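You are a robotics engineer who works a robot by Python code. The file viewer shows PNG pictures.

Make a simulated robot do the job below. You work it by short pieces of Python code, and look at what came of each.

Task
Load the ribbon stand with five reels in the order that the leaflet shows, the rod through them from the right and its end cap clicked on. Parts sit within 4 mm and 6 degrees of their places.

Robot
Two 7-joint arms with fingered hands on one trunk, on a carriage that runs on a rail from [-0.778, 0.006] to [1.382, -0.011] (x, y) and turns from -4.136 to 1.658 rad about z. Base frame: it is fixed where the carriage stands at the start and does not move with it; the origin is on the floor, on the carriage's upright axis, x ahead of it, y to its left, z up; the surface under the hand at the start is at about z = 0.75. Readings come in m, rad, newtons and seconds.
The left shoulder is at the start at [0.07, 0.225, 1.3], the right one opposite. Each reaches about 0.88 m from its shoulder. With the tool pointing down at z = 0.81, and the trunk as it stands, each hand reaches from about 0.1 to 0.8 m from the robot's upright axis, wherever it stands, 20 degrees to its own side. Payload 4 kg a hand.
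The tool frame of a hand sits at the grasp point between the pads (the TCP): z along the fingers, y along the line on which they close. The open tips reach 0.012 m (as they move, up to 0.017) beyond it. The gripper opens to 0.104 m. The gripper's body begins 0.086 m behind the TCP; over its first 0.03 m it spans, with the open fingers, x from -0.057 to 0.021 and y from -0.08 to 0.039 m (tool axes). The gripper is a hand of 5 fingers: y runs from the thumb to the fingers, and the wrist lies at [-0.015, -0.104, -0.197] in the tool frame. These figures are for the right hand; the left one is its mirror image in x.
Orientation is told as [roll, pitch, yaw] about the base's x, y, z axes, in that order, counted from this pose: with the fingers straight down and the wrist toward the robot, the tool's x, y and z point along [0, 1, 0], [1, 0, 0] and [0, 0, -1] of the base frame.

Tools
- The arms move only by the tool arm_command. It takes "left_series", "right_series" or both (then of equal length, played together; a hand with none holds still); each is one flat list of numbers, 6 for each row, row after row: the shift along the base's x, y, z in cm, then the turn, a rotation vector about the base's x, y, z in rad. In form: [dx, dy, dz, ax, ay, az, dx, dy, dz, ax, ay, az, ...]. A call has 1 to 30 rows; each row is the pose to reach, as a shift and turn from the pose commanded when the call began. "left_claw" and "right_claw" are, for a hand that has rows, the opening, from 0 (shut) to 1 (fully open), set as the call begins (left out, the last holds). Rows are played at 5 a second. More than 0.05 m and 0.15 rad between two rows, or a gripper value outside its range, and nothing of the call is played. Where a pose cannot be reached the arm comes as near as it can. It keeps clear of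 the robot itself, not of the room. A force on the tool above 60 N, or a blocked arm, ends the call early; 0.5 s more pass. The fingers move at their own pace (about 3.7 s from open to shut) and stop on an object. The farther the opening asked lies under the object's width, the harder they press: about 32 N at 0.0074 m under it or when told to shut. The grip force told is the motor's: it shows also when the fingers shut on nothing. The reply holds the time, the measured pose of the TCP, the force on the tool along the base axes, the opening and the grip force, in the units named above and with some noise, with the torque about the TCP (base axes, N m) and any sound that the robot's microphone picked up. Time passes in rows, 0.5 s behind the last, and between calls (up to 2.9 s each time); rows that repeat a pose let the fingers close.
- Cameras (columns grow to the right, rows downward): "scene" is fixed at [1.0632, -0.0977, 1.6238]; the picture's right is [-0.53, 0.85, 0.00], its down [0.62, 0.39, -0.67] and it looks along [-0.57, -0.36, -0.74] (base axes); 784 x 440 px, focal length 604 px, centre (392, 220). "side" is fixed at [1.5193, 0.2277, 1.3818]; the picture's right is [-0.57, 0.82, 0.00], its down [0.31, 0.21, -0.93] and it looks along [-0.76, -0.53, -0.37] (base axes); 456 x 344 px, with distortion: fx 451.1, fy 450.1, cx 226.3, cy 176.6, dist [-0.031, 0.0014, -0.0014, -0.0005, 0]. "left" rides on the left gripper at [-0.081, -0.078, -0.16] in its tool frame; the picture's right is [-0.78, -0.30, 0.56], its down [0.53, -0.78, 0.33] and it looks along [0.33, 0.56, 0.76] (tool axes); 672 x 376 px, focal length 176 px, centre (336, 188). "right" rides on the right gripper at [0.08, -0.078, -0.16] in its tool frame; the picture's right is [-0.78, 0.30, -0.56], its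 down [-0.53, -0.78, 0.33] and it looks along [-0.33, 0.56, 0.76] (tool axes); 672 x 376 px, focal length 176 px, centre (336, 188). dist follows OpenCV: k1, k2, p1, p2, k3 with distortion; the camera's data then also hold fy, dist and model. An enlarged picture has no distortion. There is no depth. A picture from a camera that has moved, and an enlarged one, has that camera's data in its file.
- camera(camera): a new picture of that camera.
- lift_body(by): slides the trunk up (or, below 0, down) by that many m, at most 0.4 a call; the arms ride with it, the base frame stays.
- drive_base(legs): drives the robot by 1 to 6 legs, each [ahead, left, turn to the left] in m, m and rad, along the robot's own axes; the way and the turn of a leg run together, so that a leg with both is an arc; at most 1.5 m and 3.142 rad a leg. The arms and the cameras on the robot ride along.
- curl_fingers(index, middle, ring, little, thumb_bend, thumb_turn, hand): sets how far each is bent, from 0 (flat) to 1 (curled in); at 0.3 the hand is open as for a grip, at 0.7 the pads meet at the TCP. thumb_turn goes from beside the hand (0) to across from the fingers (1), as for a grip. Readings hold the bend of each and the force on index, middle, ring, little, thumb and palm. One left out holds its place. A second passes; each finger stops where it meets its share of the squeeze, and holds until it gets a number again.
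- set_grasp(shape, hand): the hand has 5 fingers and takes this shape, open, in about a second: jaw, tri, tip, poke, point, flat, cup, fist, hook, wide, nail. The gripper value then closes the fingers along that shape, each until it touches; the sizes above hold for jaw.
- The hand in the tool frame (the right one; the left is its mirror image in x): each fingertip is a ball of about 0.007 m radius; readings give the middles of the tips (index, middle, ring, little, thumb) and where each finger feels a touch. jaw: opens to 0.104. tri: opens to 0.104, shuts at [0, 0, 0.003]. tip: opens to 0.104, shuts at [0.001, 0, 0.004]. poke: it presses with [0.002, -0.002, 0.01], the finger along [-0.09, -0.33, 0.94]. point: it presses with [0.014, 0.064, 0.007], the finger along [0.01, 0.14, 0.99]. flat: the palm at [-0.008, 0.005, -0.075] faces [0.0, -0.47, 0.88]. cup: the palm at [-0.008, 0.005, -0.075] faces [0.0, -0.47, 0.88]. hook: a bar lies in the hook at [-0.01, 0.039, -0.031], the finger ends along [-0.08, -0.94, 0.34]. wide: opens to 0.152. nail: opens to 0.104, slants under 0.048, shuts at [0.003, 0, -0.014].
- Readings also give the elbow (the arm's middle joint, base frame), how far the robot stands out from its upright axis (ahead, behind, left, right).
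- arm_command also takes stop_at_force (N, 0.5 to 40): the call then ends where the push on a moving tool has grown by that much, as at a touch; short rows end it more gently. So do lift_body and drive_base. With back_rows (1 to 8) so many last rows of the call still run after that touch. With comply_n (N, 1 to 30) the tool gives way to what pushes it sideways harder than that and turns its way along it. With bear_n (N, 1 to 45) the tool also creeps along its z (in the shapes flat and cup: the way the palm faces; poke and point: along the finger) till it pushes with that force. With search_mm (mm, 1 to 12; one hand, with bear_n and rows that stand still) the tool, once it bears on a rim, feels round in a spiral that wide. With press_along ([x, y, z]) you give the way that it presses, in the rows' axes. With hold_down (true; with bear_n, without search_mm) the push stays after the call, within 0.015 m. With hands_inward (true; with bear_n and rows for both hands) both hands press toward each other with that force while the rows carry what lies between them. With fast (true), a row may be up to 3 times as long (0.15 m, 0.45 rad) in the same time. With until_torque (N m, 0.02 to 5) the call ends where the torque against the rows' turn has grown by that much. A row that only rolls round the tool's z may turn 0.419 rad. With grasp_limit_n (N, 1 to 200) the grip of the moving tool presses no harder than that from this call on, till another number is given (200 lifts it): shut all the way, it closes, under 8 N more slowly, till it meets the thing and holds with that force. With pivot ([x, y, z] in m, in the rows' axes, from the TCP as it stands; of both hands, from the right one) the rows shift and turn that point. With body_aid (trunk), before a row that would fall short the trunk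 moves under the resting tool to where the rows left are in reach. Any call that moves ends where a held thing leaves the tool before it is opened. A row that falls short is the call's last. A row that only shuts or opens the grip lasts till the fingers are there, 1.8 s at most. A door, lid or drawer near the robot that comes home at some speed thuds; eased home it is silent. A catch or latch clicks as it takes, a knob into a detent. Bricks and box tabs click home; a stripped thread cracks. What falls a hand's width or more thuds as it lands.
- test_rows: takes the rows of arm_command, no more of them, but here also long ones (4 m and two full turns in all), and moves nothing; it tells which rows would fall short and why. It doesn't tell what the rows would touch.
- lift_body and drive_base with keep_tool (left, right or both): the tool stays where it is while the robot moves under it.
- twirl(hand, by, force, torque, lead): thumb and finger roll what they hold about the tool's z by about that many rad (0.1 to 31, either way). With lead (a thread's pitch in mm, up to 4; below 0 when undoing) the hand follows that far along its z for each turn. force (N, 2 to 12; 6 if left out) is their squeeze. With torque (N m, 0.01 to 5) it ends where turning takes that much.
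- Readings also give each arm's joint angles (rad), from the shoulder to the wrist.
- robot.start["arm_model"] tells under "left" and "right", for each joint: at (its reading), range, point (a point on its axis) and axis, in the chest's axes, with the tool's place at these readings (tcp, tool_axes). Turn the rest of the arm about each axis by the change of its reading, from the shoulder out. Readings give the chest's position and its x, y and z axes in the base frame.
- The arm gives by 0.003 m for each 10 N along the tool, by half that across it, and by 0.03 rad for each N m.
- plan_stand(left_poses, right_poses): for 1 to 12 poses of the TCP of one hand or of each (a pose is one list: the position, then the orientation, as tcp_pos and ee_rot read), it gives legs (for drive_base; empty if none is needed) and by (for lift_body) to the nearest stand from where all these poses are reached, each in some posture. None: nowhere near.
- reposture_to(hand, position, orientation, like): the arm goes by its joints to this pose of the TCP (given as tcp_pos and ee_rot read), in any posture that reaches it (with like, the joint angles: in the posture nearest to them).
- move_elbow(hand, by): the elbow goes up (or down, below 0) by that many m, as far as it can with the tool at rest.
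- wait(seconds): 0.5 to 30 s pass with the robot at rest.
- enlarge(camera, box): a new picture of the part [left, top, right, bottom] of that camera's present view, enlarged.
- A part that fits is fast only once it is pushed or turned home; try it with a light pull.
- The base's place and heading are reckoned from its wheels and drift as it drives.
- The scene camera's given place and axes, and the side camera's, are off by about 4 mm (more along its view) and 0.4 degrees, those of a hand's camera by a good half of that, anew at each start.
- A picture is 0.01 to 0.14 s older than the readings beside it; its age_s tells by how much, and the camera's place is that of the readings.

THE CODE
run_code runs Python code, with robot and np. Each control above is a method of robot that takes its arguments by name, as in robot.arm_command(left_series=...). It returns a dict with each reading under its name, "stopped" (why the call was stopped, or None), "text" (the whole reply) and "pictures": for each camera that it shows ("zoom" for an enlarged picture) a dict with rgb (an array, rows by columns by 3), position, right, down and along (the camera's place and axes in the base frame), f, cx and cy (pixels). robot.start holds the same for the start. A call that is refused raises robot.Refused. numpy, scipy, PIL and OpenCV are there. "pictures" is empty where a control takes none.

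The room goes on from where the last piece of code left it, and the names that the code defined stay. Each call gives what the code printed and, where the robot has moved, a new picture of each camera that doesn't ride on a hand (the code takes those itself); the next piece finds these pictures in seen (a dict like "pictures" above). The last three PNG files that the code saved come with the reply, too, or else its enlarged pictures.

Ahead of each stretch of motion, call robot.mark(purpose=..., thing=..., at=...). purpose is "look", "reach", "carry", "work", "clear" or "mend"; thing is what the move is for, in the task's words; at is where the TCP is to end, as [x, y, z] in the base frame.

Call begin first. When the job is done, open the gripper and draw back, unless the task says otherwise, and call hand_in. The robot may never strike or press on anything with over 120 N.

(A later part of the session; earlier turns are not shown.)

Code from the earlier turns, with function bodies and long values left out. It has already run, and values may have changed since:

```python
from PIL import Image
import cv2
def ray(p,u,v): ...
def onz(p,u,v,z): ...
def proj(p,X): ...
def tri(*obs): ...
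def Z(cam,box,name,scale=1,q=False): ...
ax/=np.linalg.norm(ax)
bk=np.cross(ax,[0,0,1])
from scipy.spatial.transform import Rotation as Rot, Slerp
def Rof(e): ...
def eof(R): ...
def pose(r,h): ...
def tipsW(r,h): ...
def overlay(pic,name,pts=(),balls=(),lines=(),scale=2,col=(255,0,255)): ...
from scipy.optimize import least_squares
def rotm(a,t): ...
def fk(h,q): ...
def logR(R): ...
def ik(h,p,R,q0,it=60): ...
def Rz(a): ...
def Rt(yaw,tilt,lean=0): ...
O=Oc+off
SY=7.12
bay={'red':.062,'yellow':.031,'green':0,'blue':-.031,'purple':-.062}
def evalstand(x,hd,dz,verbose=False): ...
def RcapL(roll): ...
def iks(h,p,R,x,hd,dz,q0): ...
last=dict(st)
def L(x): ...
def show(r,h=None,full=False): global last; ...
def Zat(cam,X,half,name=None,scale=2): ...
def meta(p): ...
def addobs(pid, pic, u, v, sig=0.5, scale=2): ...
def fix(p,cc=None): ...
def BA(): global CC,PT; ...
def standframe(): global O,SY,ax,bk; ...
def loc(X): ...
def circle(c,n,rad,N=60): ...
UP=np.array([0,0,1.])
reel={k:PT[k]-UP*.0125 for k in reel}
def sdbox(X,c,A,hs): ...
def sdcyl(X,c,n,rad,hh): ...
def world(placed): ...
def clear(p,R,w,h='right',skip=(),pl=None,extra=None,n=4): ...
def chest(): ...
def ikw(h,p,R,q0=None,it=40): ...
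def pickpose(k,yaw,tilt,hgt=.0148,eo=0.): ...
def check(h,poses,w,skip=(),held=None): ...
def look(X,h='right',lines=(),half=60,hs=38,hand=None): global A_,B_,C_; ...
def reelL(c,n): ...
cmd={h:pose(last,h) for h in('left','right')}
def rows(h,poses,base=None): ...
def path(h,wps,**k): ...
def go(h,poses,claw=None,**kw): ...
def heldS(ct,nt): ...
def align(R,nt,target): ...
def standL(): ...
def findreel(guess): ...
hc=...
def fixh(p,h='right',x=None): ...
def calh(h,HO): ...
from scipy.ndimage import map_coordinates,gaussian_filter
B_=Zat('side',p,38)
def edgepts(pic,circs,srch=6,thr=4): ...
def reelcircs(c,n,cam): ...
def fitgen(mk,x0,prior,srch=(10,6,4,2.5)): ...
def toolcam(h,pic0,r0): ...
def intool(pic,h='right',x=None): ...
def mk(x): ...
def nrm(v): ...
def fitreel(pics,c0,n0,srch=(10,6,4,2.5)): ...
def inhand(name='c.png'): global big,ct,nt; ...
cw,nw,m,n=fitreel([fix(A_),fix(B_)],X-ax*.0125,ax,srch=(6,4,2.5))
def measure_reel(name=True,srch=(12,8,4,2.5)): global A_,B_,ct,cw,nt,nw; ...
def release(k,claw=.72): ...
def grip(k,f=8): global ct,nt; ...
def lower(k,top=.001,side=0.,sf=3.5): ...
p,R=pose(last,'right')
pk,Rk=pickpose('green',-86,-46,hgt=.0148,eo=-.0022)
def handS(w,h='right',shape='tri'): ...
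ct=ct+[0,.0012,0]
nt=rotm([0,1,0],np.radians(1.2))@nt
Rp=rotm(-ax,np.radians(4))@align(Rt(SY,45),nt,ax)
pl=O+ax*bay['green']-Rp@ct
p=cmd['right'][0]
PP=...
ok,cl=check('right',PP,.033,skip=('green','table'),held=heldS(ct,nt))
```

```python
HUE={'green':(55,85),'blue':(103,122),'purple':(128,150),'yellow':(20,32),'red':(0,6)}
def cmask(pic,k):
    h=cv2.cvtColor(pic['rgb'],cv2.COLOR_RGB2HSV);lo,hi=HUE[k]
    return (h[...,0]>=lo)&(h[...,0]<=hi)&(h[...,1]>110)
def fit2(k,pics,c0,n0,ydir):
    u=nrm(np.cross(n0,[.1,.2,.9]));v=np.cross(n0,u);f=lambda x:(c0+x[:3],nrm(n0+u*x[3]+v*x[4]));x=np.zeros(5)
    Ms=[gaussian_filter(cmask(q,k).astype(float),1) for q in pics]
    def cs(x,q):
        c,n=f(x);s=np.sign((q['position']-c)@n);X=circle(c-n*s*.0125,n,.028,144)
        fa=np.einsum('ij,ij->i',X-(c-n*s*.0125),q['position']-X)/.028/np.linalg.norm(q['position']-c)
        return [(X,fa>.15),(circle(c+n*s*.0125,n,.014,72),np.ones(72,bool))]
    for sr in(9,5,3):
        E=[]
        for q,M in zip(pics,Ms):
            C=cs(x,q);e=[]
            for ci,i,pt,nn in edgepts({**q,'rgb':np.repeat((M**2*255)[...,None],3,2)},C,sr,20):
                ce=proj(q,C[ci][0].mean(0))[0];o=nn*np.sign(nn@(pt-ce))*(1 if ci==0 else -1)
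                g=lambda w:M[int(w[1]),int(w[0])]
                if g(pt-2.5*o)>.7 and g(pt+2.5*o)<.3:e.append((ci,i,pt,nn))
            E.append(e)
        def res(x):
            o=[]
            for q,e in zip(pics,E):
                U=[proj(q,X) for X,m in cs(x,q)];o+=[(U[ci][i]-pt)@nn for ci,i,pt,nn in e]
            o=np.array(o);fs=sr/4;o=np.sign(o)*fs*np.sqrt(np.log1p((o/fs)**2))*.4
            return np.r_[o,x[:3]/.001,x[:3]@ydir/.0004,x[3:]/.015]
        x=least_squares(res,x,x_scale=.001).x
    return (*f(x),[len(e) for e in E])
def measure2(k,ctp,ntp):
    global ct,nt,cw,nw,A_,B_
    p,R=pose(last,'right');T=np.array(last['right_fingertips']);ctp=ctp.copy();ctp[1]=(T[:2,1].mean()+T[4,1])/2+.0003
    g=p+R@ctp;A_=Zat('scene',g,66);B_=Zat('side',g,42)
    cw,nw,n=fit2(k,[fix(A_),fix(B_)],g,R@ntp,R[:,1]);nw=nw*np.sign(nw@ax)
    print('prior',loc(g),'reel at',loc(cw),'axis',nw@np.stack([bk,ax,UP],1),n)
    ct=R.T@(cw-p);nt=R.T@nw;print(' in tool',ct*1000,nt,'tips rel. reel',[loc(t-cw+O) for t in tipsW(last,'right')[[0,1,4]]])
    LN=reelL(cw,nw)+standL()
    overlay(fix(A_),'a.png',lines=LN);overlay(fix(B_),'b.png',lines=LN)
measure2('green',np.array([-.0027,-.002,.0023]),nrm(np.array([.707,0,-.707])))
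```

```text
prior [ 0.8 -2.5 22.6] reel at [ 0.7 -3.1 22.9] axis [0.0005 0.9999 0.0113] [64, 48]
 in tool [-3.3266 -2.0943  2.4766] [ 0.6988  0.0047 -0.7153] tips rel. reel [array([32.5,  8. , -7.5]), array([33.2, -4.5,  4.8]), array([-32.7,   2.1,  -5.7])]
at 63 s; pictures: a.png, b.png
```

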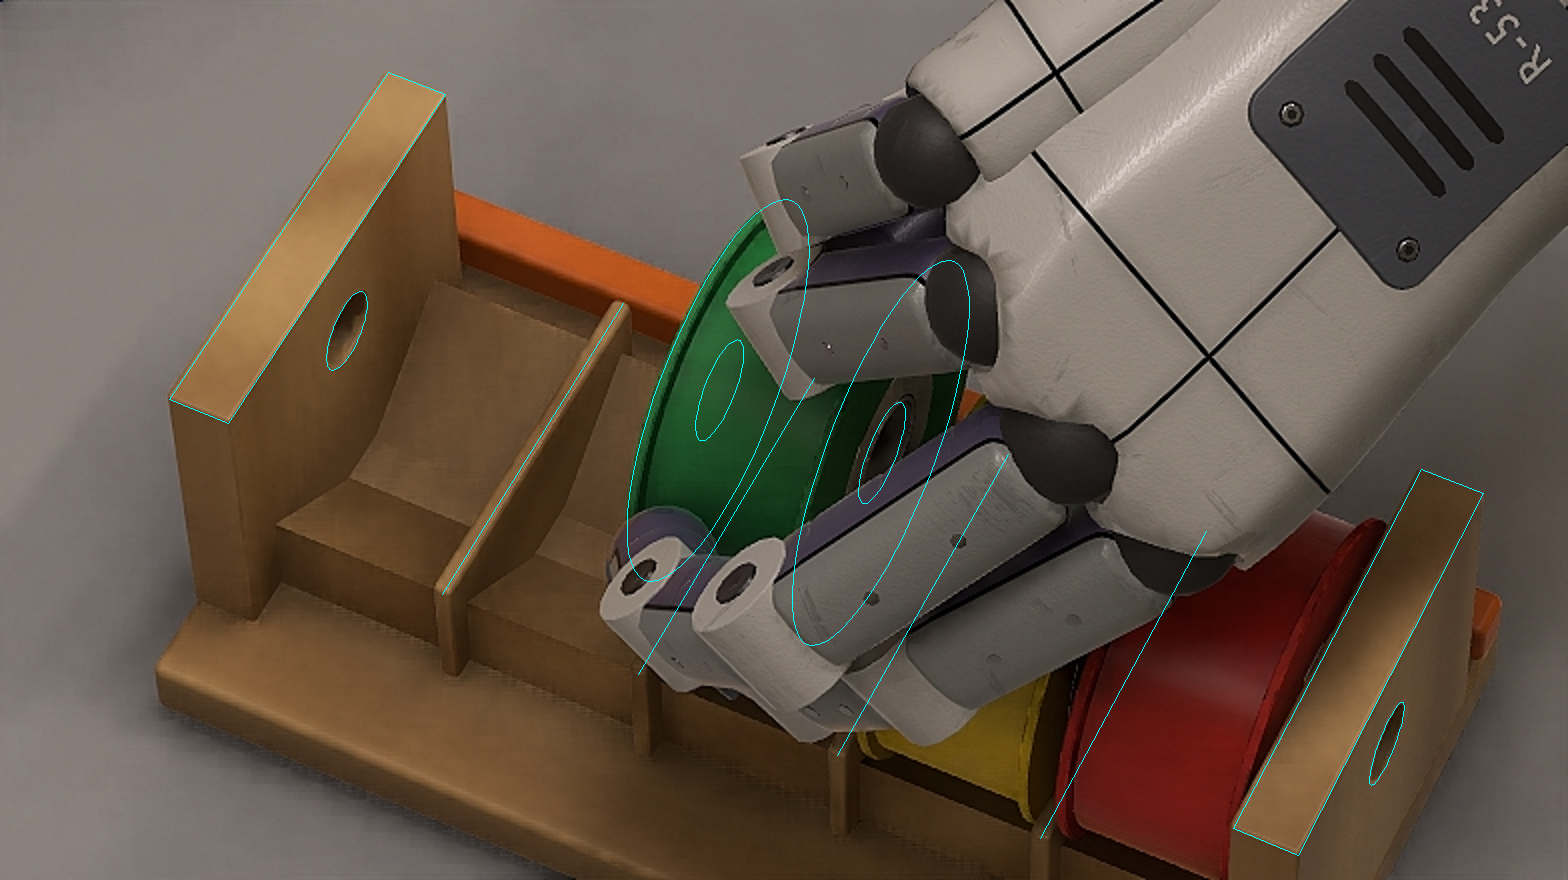

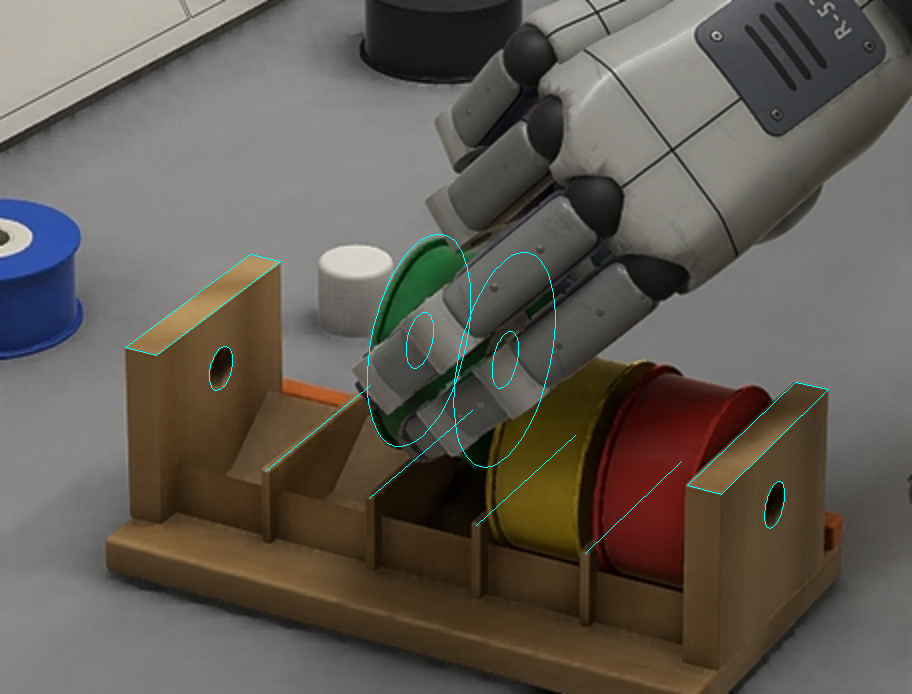

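```python
ct=ct+nt*.0003
r=lower('green',side=.0003);measure2('green',ct,nt)
```

```text
t 64.2 stopped stopped in row 5 (right hand): the force on the tool changed by as much as was asked; the commanded pose now lies on the row's line, as far along as the tool got ['right_touch: [[0.008, 0.0245, 0.003], [-0.0081, 0.0252, 0.0038], -, -, [-0.0009, -0.03, 0.004]]']
  right {'tcp_pos': [0.594, -0.4159, 0.8104], 'ee_rot': [-0.795, -0.069, 0.125], 'force': [0.2, 0.1, 0.1], 'moment': [-0.03, 0.01, 0.02], 'width': 0.048, 'grip_force': 7.7, 'bend': [0.53, 0.52, 1.0, 1.0, 0.51, 1.0], 'finger forces': [3.9, 3.8, 0.0, 0.0, 7.8, 0.0], 'fingertips': [[0.0086, 0.0289, 0.0039], [-0.0084, 0.0313, 0.0039], [-0.0247, -0.0042, -0.0647], [-0.0371, -0.0061, -0.0702], [0.0007, -0.0351, 0.0033]], 'touch': [[0.008, 0.0245, 0.003], [-0.0081, 0.0252, 0.0038], None, None, [-0.0009, -0.03, 0.004]], 'joint angles': [0.41, 0.623, -1.422, 1.885, -0.511, -0.778, 0.339]}
  lag mm [0. 0. 0.] rad [0. 0. 0.]
prior [ 1.5 -0.2 17.1] reel at [ 1.6  1.4 16.4] axis [ 0.0053  0.9999 -0.0104] [38, 34]
 in tool [-1.4732 -2.1721  1.649 ] [ 0.7081  0.0091 -0.706 ] tips rel. reel [array([31.6,  5.6, -6.6]), array([33.2, -6.3,  5.7]), array([-32.7,   0.2,  -5. ])]
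at 64 s; pictures: scene, side, a.png, b.png
```

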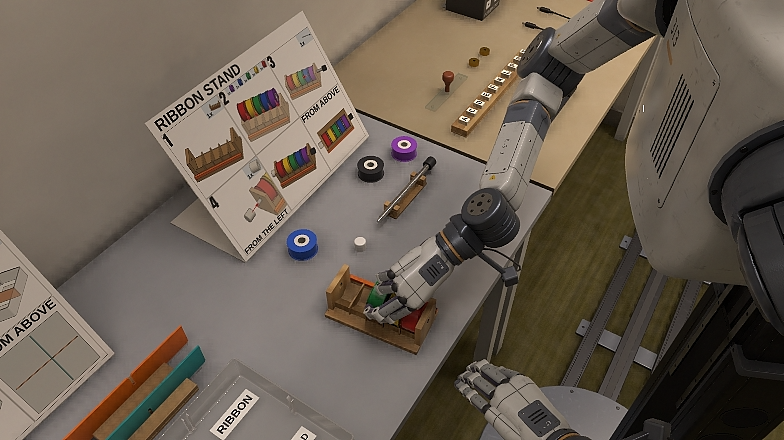

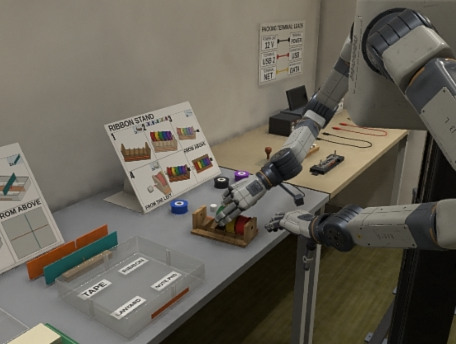

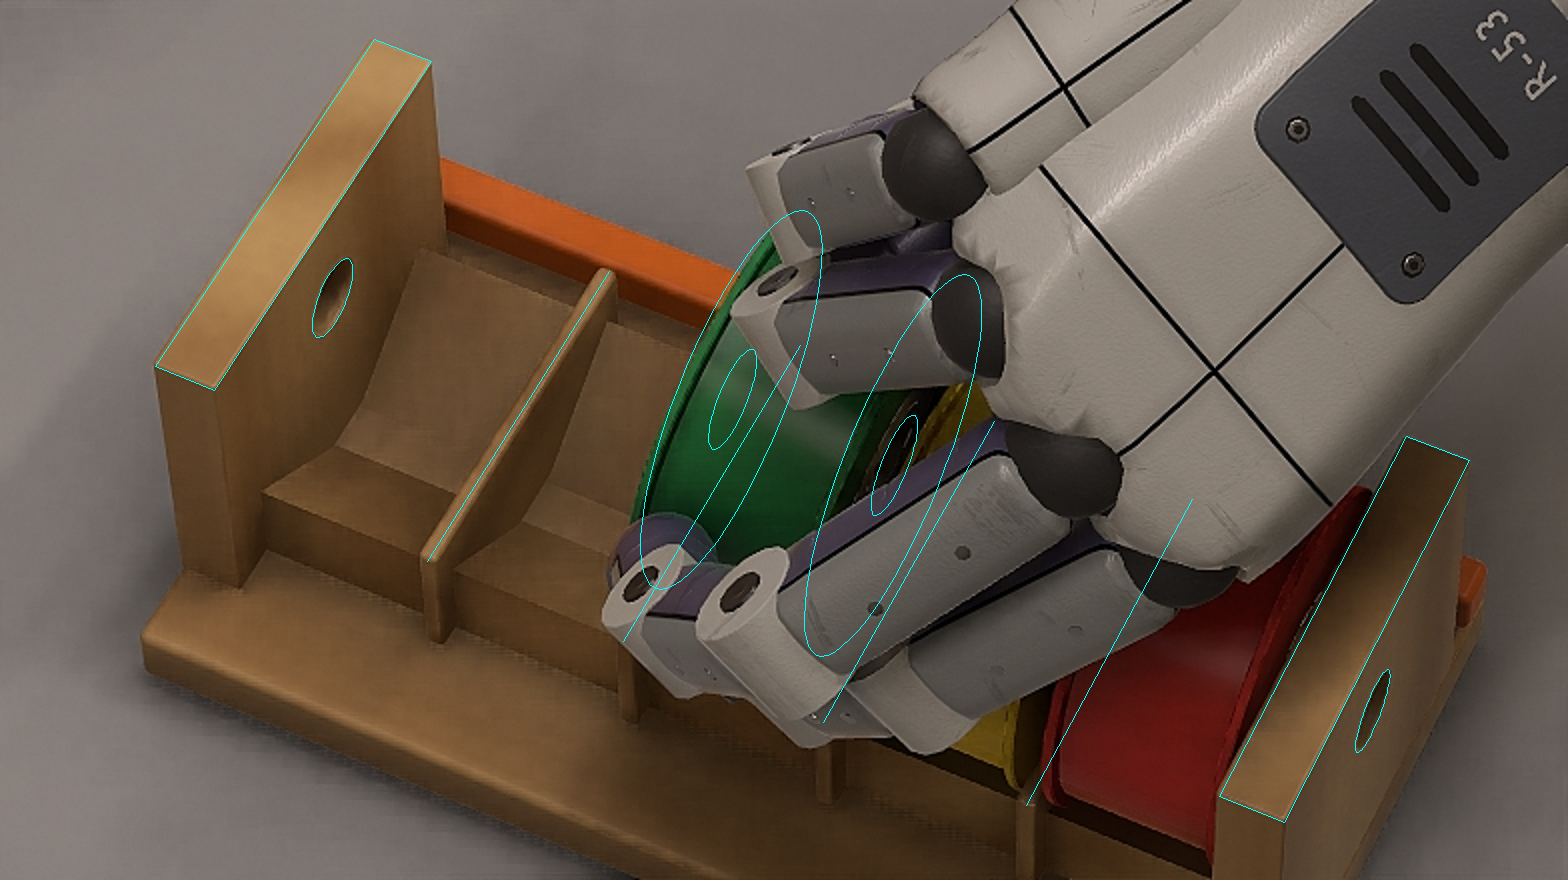

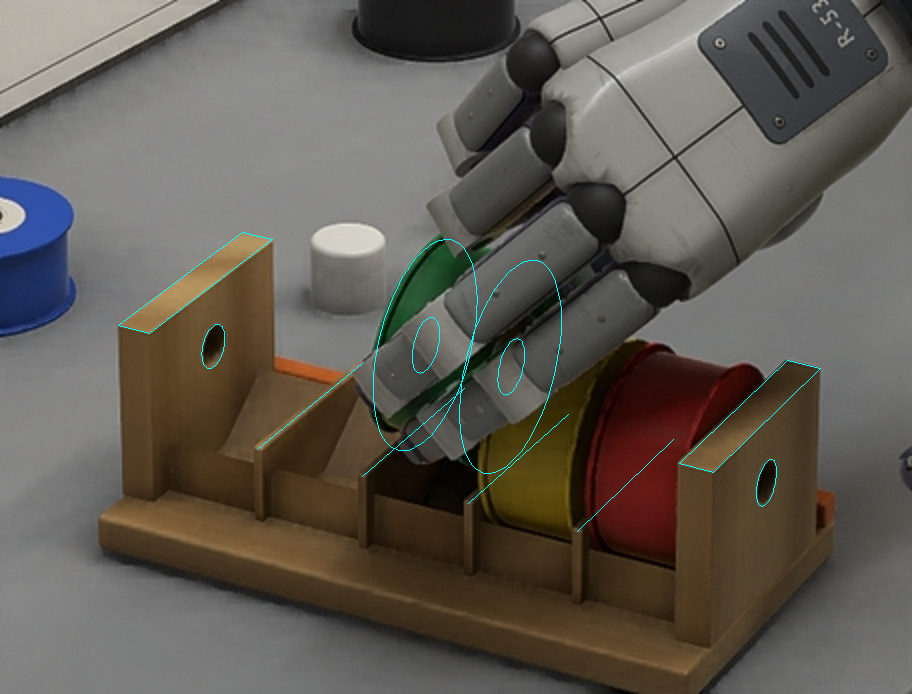

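```python
def bright(p,name,g=.6,scale=2,crop=None):
    im=(255*(p['rgb']/255.)**g).astype(np.uint8);Image.fromarray(im).resize((im.shape[1]*scale,im.shape[0]*scale),Image.BICUBIC).save(name)
def gam(p,g=.65): return {**p,'rgb':(255*(p['rgb']/255.)**g).astype(np.uint8)}
p,R=pose(last,'right')
A_=Zat('scene',cw,42);B_=Zat('side',cw-UP*.01,22);big=hc()
best=[]
for ang in np.radians(np.arange(0,26,4)):
    n0=ax*np.cos(ang)-UP*np.sin(ang);c0=O+bk*.0015-ax*.0005+UP*.018
    c_,n_,m,n=fitreel([fix(A_),fix(B_),fixh(big)],c0,n0,srch=(14,8,5,3));print(round(np.degrees(ang)),loc(c_),n_@np.stack([bk,ax,UP],1),m,n);best.append((m,c_,n_))
m,c_,n_=min(best,key=lambda t:t[0]);LN=reelL(c_,n_)+standL()
overlay(gam(fix(A_)),'a.png',lines=LN);overlay(gam(fix(B_)),'b.png',lines=LN);overlay(gam(fixh(big)),'c.png',lines=reelL(c_,n_))
```

```text
0 [-2.4 -0.  16.5] [ 0.0942  0.9816 -0.166 ] 1.34 [174, 113, 133]
4 [-1.7 -0.1 16.2] [ 0.0763  0.9845 -0.1577] 1.32 [172, 114, 134]
8 [-2.  -0.5 17.2] [ 0.0629  0.9753 -0.2117] 1.39 [162, 121, 134]
12 [-1.2 -0.6 17.6] [ 0.0722  0.9725 -0.2215] 1.28 [163, 125, 141]
16 [ 0.  -0.4 20.1] [ 0.0297  0.9504 -0.3096] 1.18 [158, 144, 127]
20 [ 0.6 -3.2 18. ] [-0.0706  0.9566 -0.2828] 1.03 [213, 139, 132]
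24 [ 0.6 -3.2 18. ] [-0.0699  0.9564 -0.2837] 1.01 [214, 141, 133]
at 64 s; pictures: a.png, b.png, c.png
```

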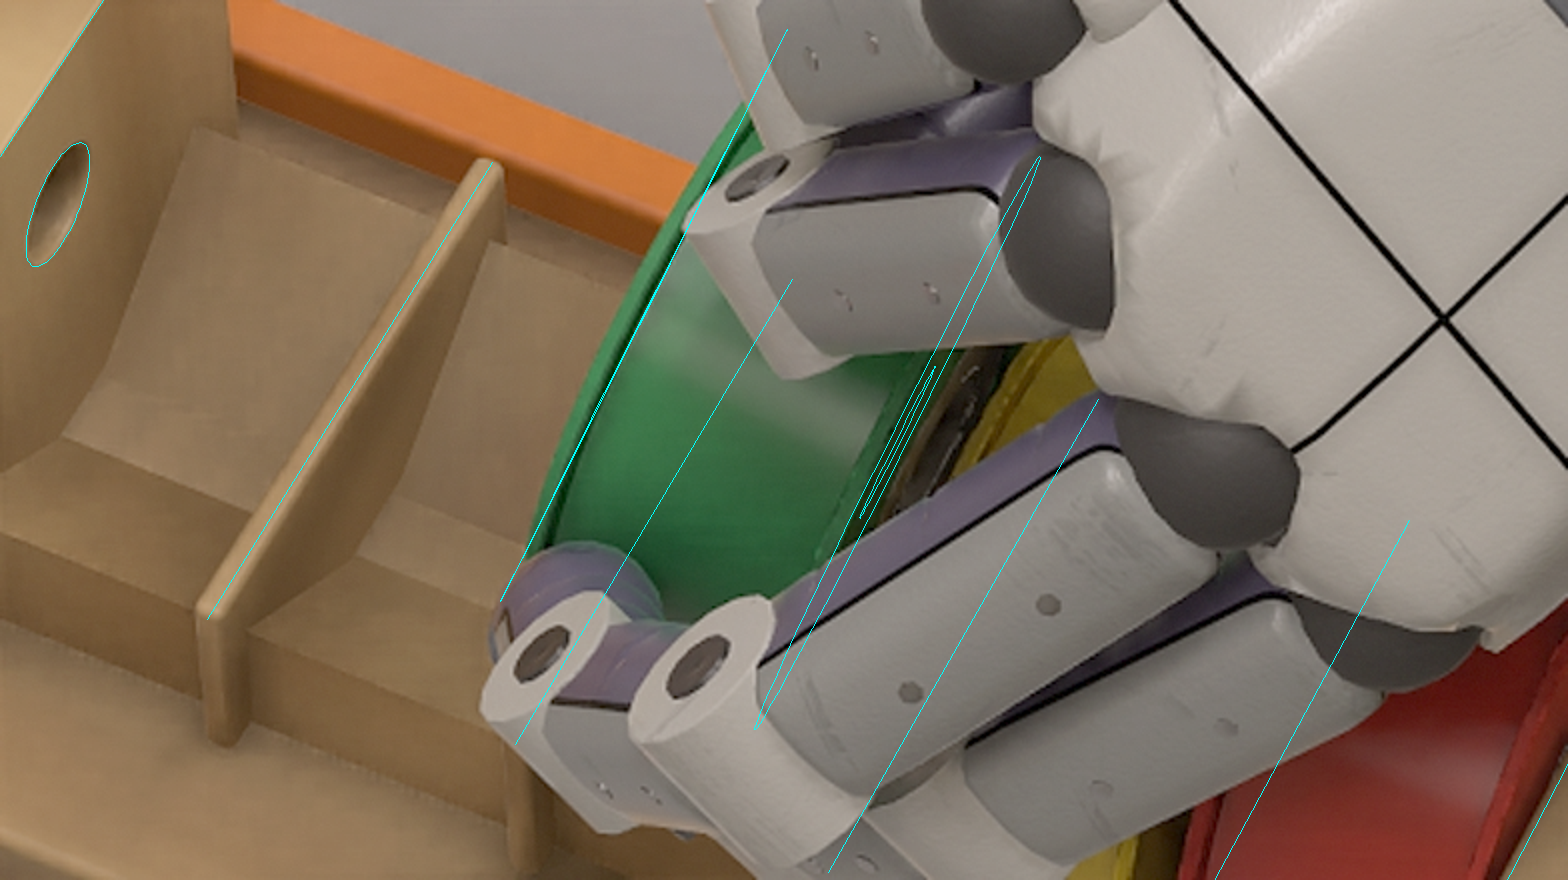

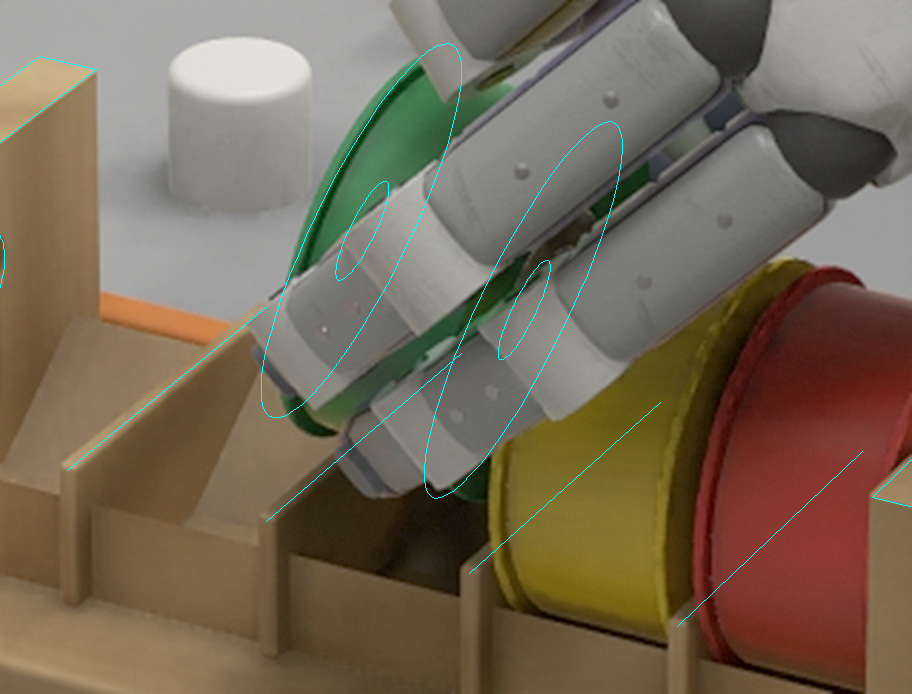

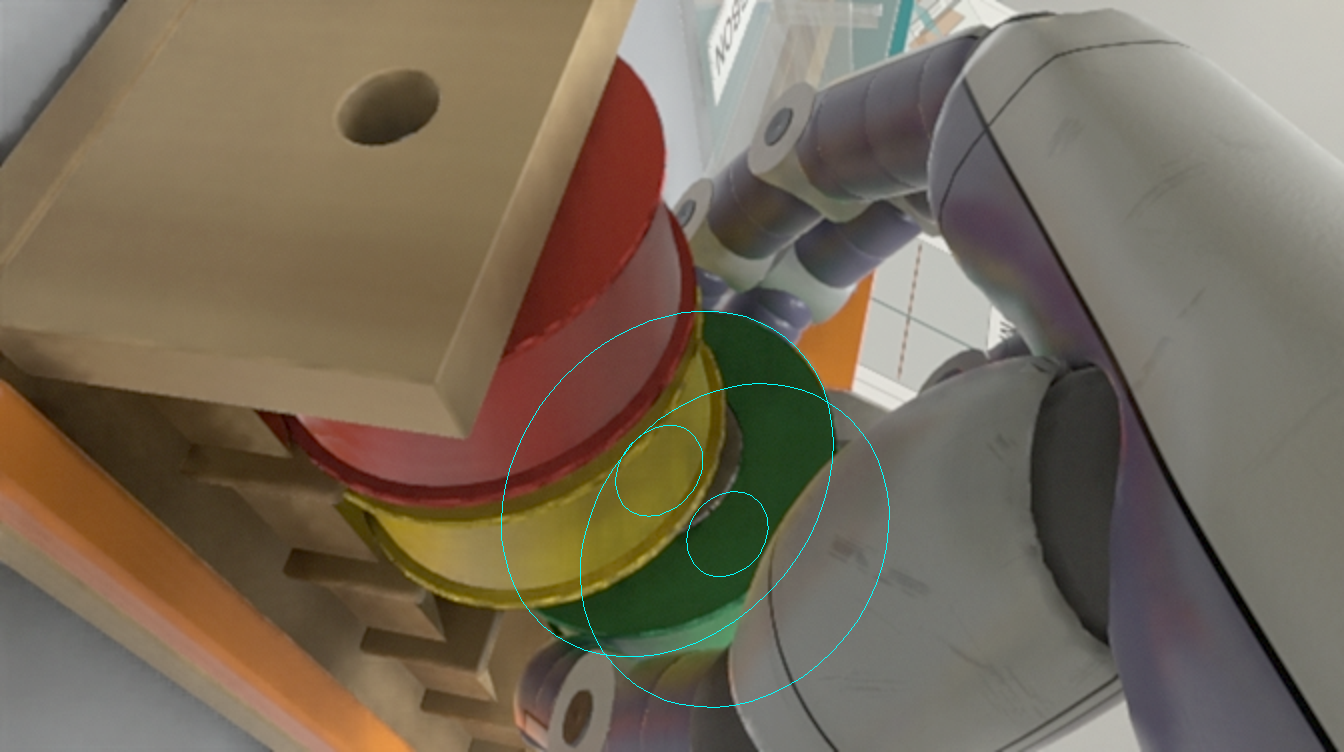

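```python
def d2curve(U,q):
    a=U[:-1];b=U[1:]-a;t=np.clip(np.einsum('ij,ij->i',q-a,b)/np.einsum('ij,ij->i',b,b),0,1);d=q-a-b*t[:,None];i=np.argmin((d**2).sum(1))
    return np.linalg.norm(d[i])*np.sign(b[i,0]*d[i,1]-b[i,1]*d[i,0])
def fitpts(obs,c0,n0,prior=None):
    u=nrm(np.cross(n0,[.1,.2,.9]));v=np.cross(n0,u);f=lambda x:(c0+x[:3],nrm(n0+u*x[3]+v*x[4]))
    def res(x):
        c,n=f(x);o=[]
        for q,h,rad,pts,w in obs:
            U=proj(q,circle(c+n*h,n,rad,120))*2;s=1000*np.linalg.norm(c-q['position'])/q['f']/2
            o+=[d2curve(U,np.array(pt,float))*s/w for pt in pts]
        return np.r_[o,x[:3]/.005,prior(c,n) if prior else []]
    s=least_squares(res,np.zeros(5),x_scale=.001);return (*f(s.x),np.round(s.fun,1))
ob=[(fix(A_),-.0125,.028,[(742,104),(696,166),(638,260),(597,350),(565,428),(540,495),(530,545)],.2),
    (fix(A_),.0125,.014,[(950,352),(872,530)],.5),
    (fix(B_),-.0125,.028,[(417,60),(380,92),(340,148),(310,200),(292,250),(282,405),(295,425),(315,436)],.25),
    (fix(B_),.0115,.028,[(455,495),(470,502),(485,500)],.4),
    (fixh(big),.0125,.028,[(710,311),(760,320),(800,345),(826,390),(833,440),(535,612),(600,632),(660,628),(740,600)],2)]
for ang in np.radians([0,8,16]):
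    c_,n_,e=fitpts(ob,O+bk*.0015-ax*.0005+UP*.018,ax*np.cos(ang)-UP*np.sin(ang));print(loc(c_),n_@np.stack([bk,ax,UP],1),e)
LN=reelL(c_,n_)+standL()
overlay(gam(fix(A_)),'a.png',lines=LN);overlay(gam(fix(B_)),'b.png',lines=LN)
print([loc(circle(c_+n_*s,n_,.028,200)[circle(c_+n_*s,n_,.028,200)[:,2].argmin()]) for s in(-.0125,.0125)])
print([loc(t-c_+O) for t in tipsW(last,'right')[[0,1,4]]])
```

```text
[-0.5 -0.4 17.4] [ 0.0466  0.9917 -0.1195] [-0.2  0.6  1.4 -0.4 -1.  -0.3 -1.4  0.6 -1.4 -0.4 -0.5 -0.5  1.5  1.5  0.9 -0.3 -1.3  0.   0.6  0.4 -0.   0.  -0.2 -1.  -1.5  0.4 -0.3 -0.9 -1.  -0.4 -0.
 -0.1]
[-0.5 -0.4 17.4] [ 0.0466  0.9917 -0.1195] [-0.2  0.6  1.4 -0.4 -1.  -0.3 -1.4  0.6 -1.4 -0.4 -0.5 -0.5  1.5  1.5  0.9 -0.3 -1.3  0.   0.6  0.4 -0.   0.  -0.2 -1.  -1.5  0.4 -0.3 -0.9 -1.  -0.4 -0.
 -0.1]
[-0.5 -0.4 17.4] [ 0.0466  0.9917 -0.1195] [-0.2  0.6  1.4 -0.4 -1.  -0.3 -1.4  0.6 -1.4 -0.4 -0.5 -0.5  1.5  1.5  0.9 -0.3 -1.3  0.   0.6  0.4 -0.   0.  -0.2 -1.  -1.5  0.4 -0.3 -0.9 -1.  -0.4 -0.
 -0.1]
[array([ -1.3, -16.1,  -8.9]), array([ -0.1,   8.7, -11.9])]
[array([33.7,  7.4, -7.6]), array([35.3, -4.5,  4.6]), array([-30.6,   2. ,  -6. ])]
at 64 s; pictures: a.png, b.png
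```

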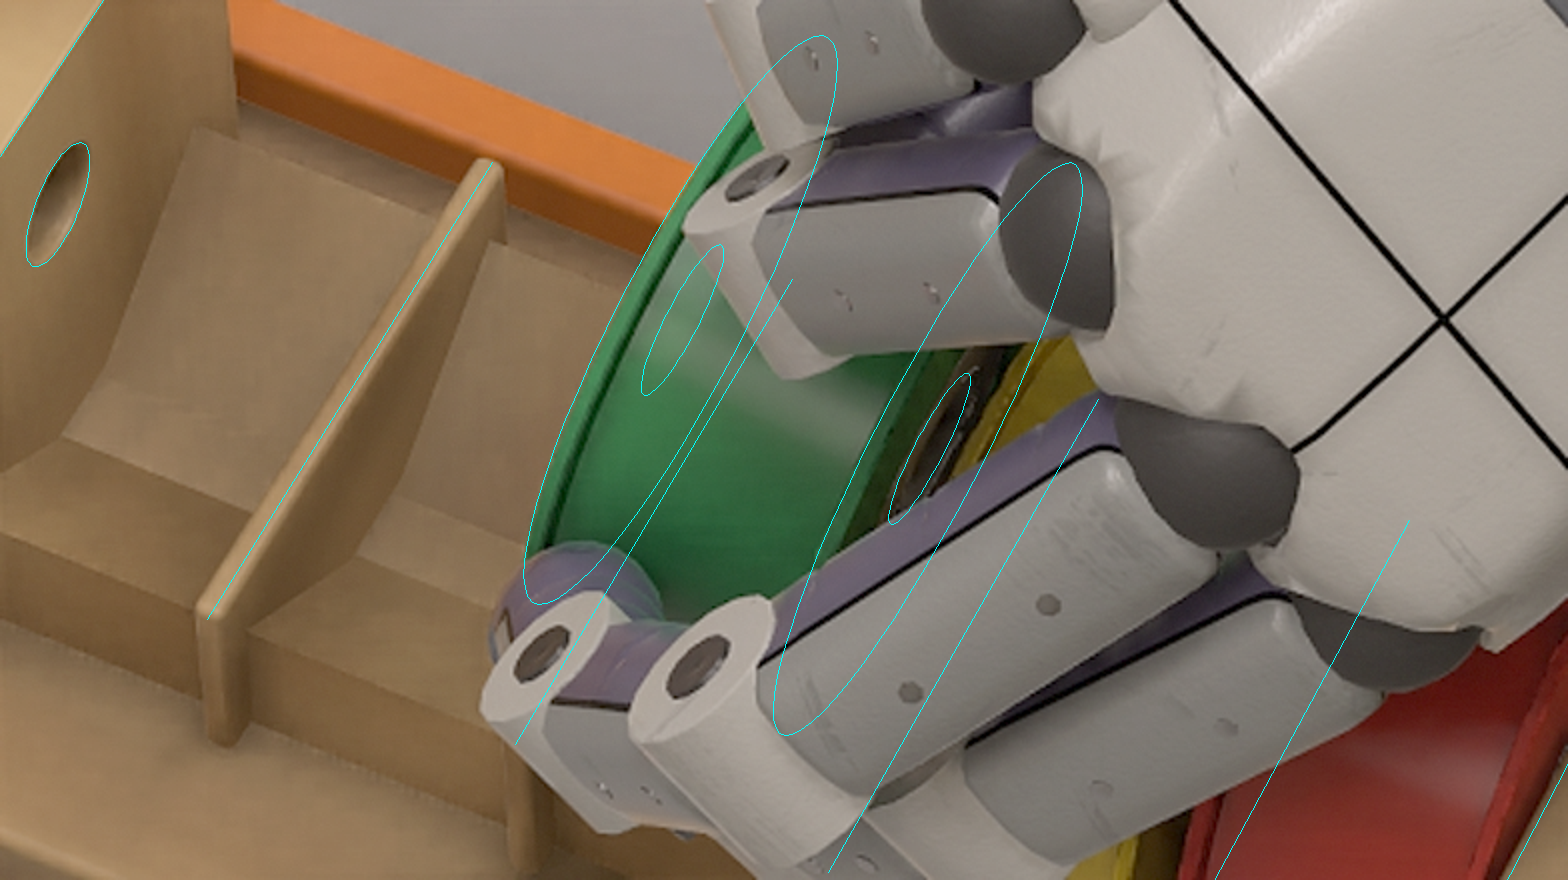

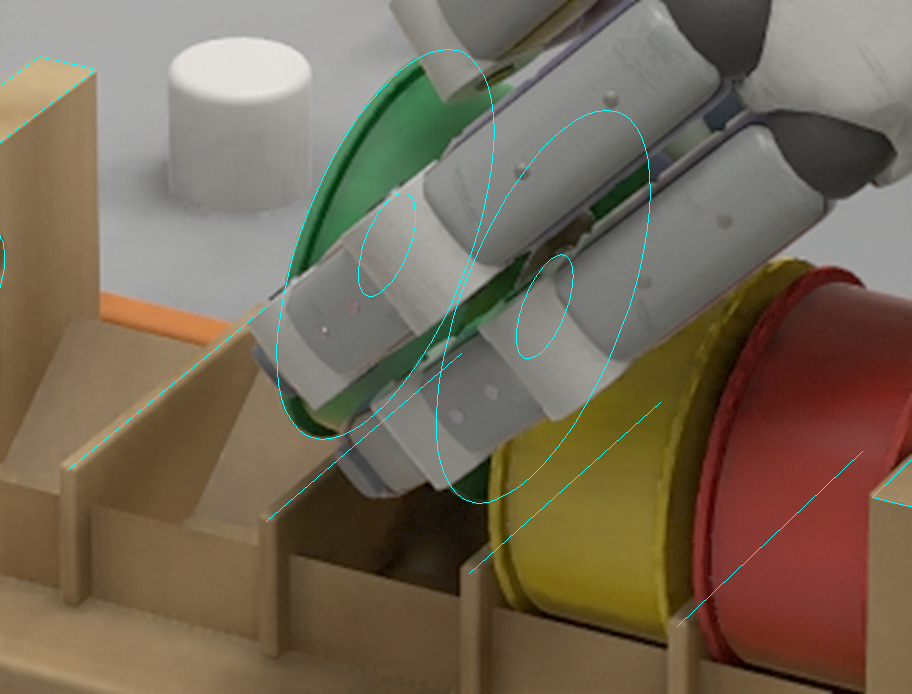

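```python
p,R=pose(last,'right');n2=nrm(n_-bk*.02);ct=R.T@(c_+bk*.001+UP*.0005-p);nt=R.T@n2
R1=align(R,nt,ax);p1=O+UP*.0205-R1@ct
robot.mark(purpose='mend',thing='green reel',at=L(p1))
r=go('right',[(p+UP*.002,R),(p1,Slerp([0,1],Rot.from_matrix([R,R1]))(.6).as_matrix()),(p1,R1)])
measure2('green',ct,nt)
A_=Zat('scene',cw,42);B_=Zat('side',cw-UP*.01,22);LN=reelL(cw,nw)+standL()
overlay(gam(fix(A_)),'a.png',lines=LN);overlay(gam(fix(B_)),'b.png',lines=LN)
```

```text
t 65.1 stopped None ['right_touch: [[0.0078, 0.0243, 0.0032], [-0.0087, 0.0242, 0.0038], -, -, [0.0003, -0.0301, 0.0028]]']
  right {'tcp_pos': [0.5917, -0.415, 0.8128], 'ee_rot': [-0.676, -0.072, 0.145], 'force': [0.6, 0.2, -0.7], 'moment': [0.0, 0.04, 0.01], 'width': 0.0478, 'grip_force': 7.9, 'bend': [0.53, 0.52, 1.0, 1.0, 0.51, 1.0], 'finger forces': [3.8, 4.0, 0.1, 0.1, 7.9, 0.0], 'fingertips': [[0.0086, 0.0289, 0.0039], [-0.0084, 0.0313, 0.0039], [-0.0247, -0.0042, -0.0647], [-0.0371, -0.0061, -0.0702], [-0.0001, -0.0349, 0.0028]], 'touch': [[0.0078, 0.0243, 0.0032], [-0.0087, 0.0242, 0.0038], None, None, [0.0003, -0.0301, 0.0028]], 'joint angles': [0.487, 0.661, -1.443, 1.913, -0.297, -0.731, 0.293]}
  lag mm [-1.6  0.4 -0.7] rad [-0.001  -0.0015  0.0016]
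prior [-0.5  0.6 19.9] reel at [-0.6  0.1 19.9] axis [-0.002   1.      0.0018] [37, 41]
 in tool [-4.24   -2.1851  2.1145] [ 0.7797  0.0226 -0.6257] tips rel. reel [array([31.5,  9.7, -7.2]), array([33.4, -3.5,  3.6]), array([-32.5,   2. ,  -5.5])]
at 65 s; pictures: scene, side, a.png, b.png
```

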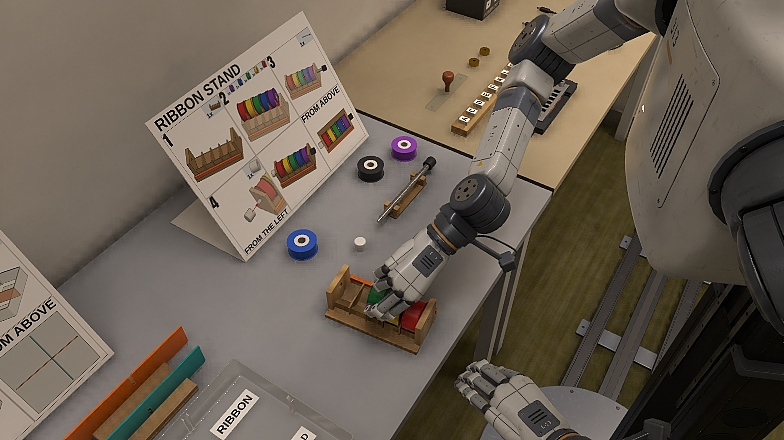

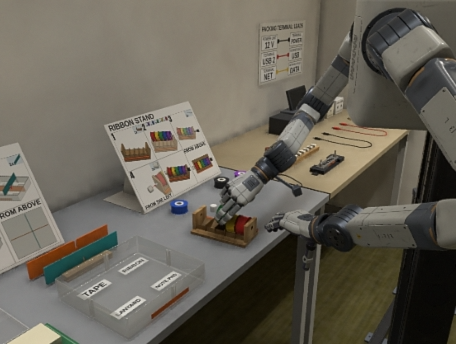

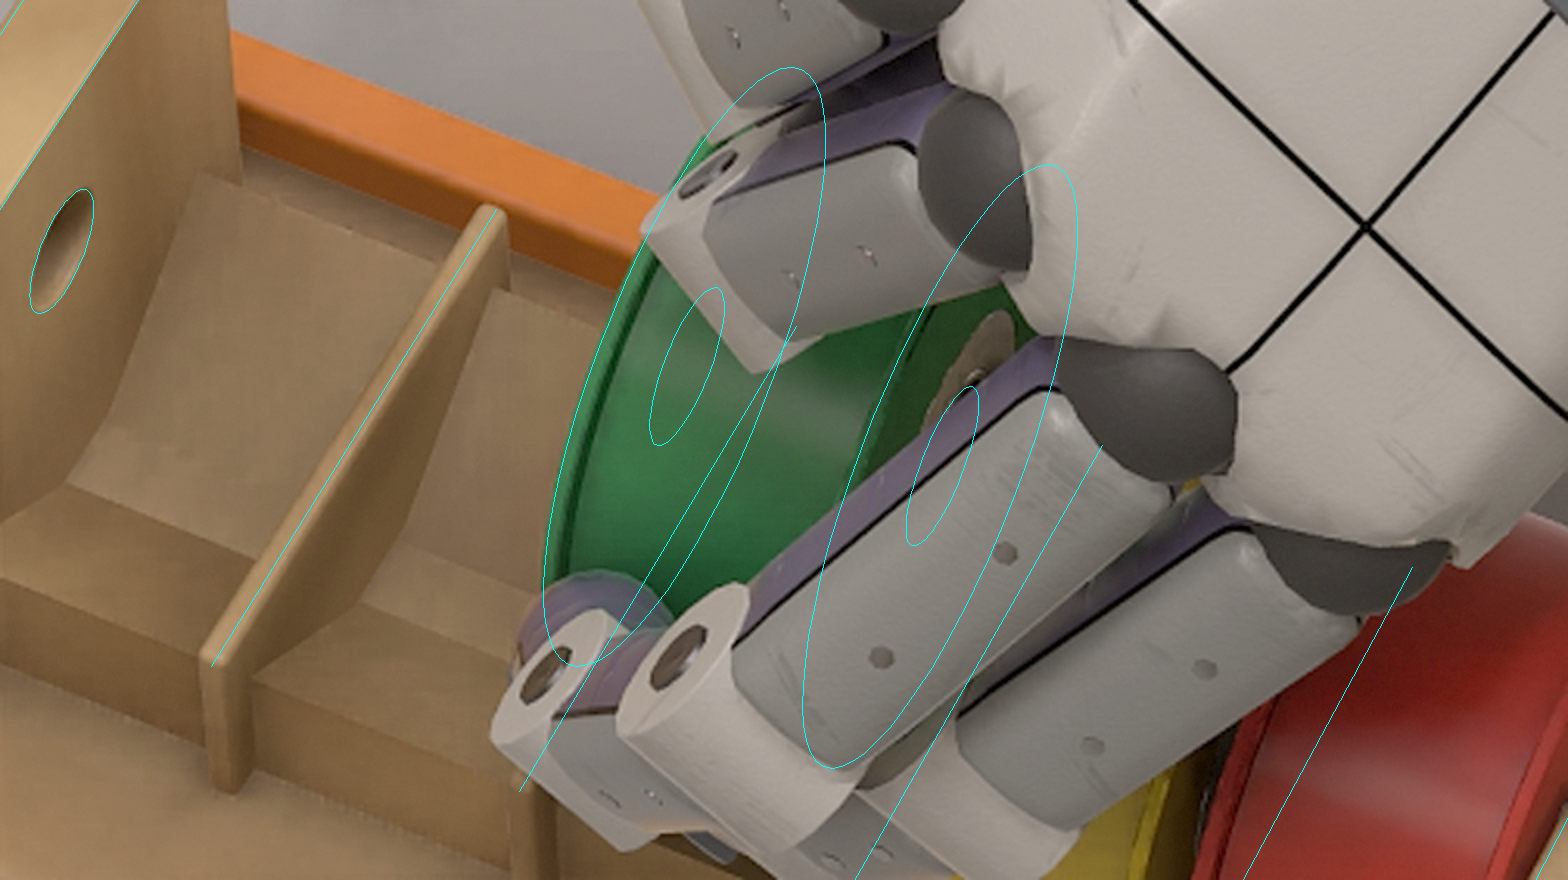

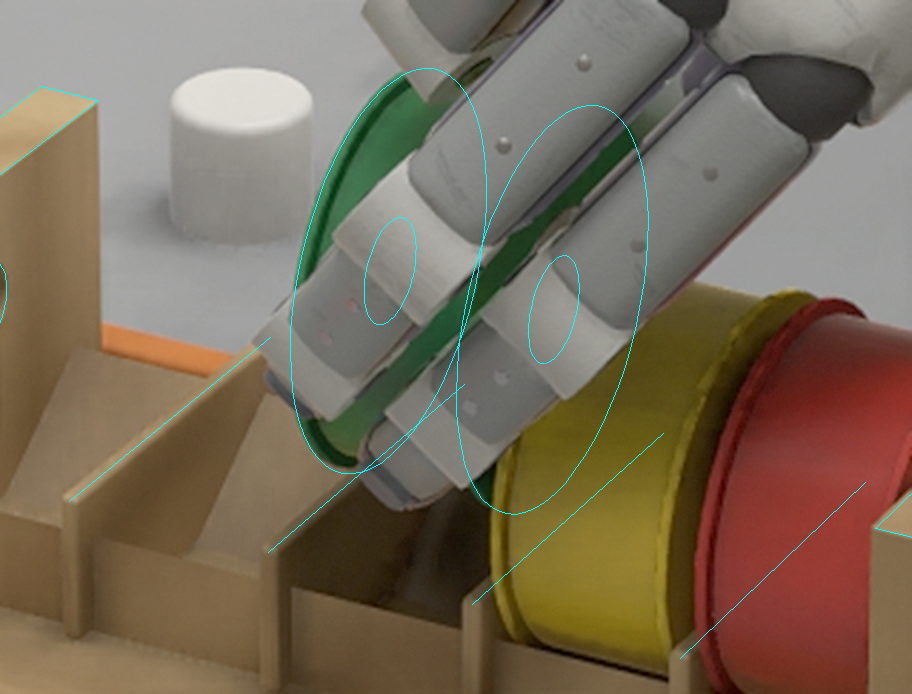

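```python
robot.mark(purpose='carry',thing='green reel',at=L(p1-UP*.019))
r=lower('green',top=.0015,side=.0006);measure2('green',ct,nt)
```

```text
t 66.7 stopped None ['right_touch: [[0.008, 0.024, 0.0033], [-0.0073, 0.026, 0.0038], -, -, [-0.0009, -0.0303, 0.0012]]']
  right {'tcp_pos': [0.593, -0.4158, 0.7954], 'ee_rot': [-0.676, -0.073, 0.146], 'force': [0.0, 0.3, 0.2], 'moment': [0.02, 0.04, 0.0], 'width': 0.0478, 'grip_force': 7.9, 'bend': [0.53, 0.52, 1.0, 1.0, 0.52, 1.0], 'finger forces': [3.6, 4.5, 0.1, 0.0, 8.2, 0.1], 'fingertips': [[0.0086, 0.0289, 0.0039], [-0.0084, 0.0313, 0.0039], [-0.0247, -0.0042, -0.0647], [-0.0371, -0.0061, -0.0702], [-0.0007, -0.0349, 0.0024]], 'touch': [[0.008, 0.024, 0.0033], [-0.0073, 0.026, 0.0038], None, None, [-0.0009, -0.0303, 0.0012]], 'joint angles': [0.454, 0.641, -1.433, 1.855, -0.346, -0.691, 0.316]}
  lag mm [-0.3 -0.7  1. ] rad [ 0.0021 -0.0021  0.003 ]
prior [ 0.7 -0.8  2.5] reel at [0.5 1.  2.1] axis [-0.0115  0.9999  0.0013] [31, 37]
 in tool [-2.6178 -2.2684  1.2429] [ 0.7799  0.014  -0.6258] tips rel. reel [array([31.6,  7.9, -6.8]), array([33.5, -5.3,  4. ]), array([-32.4,  -0.1,  -4.5])]
at 67 s; pictures: scene, side, a.png, b.png
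```

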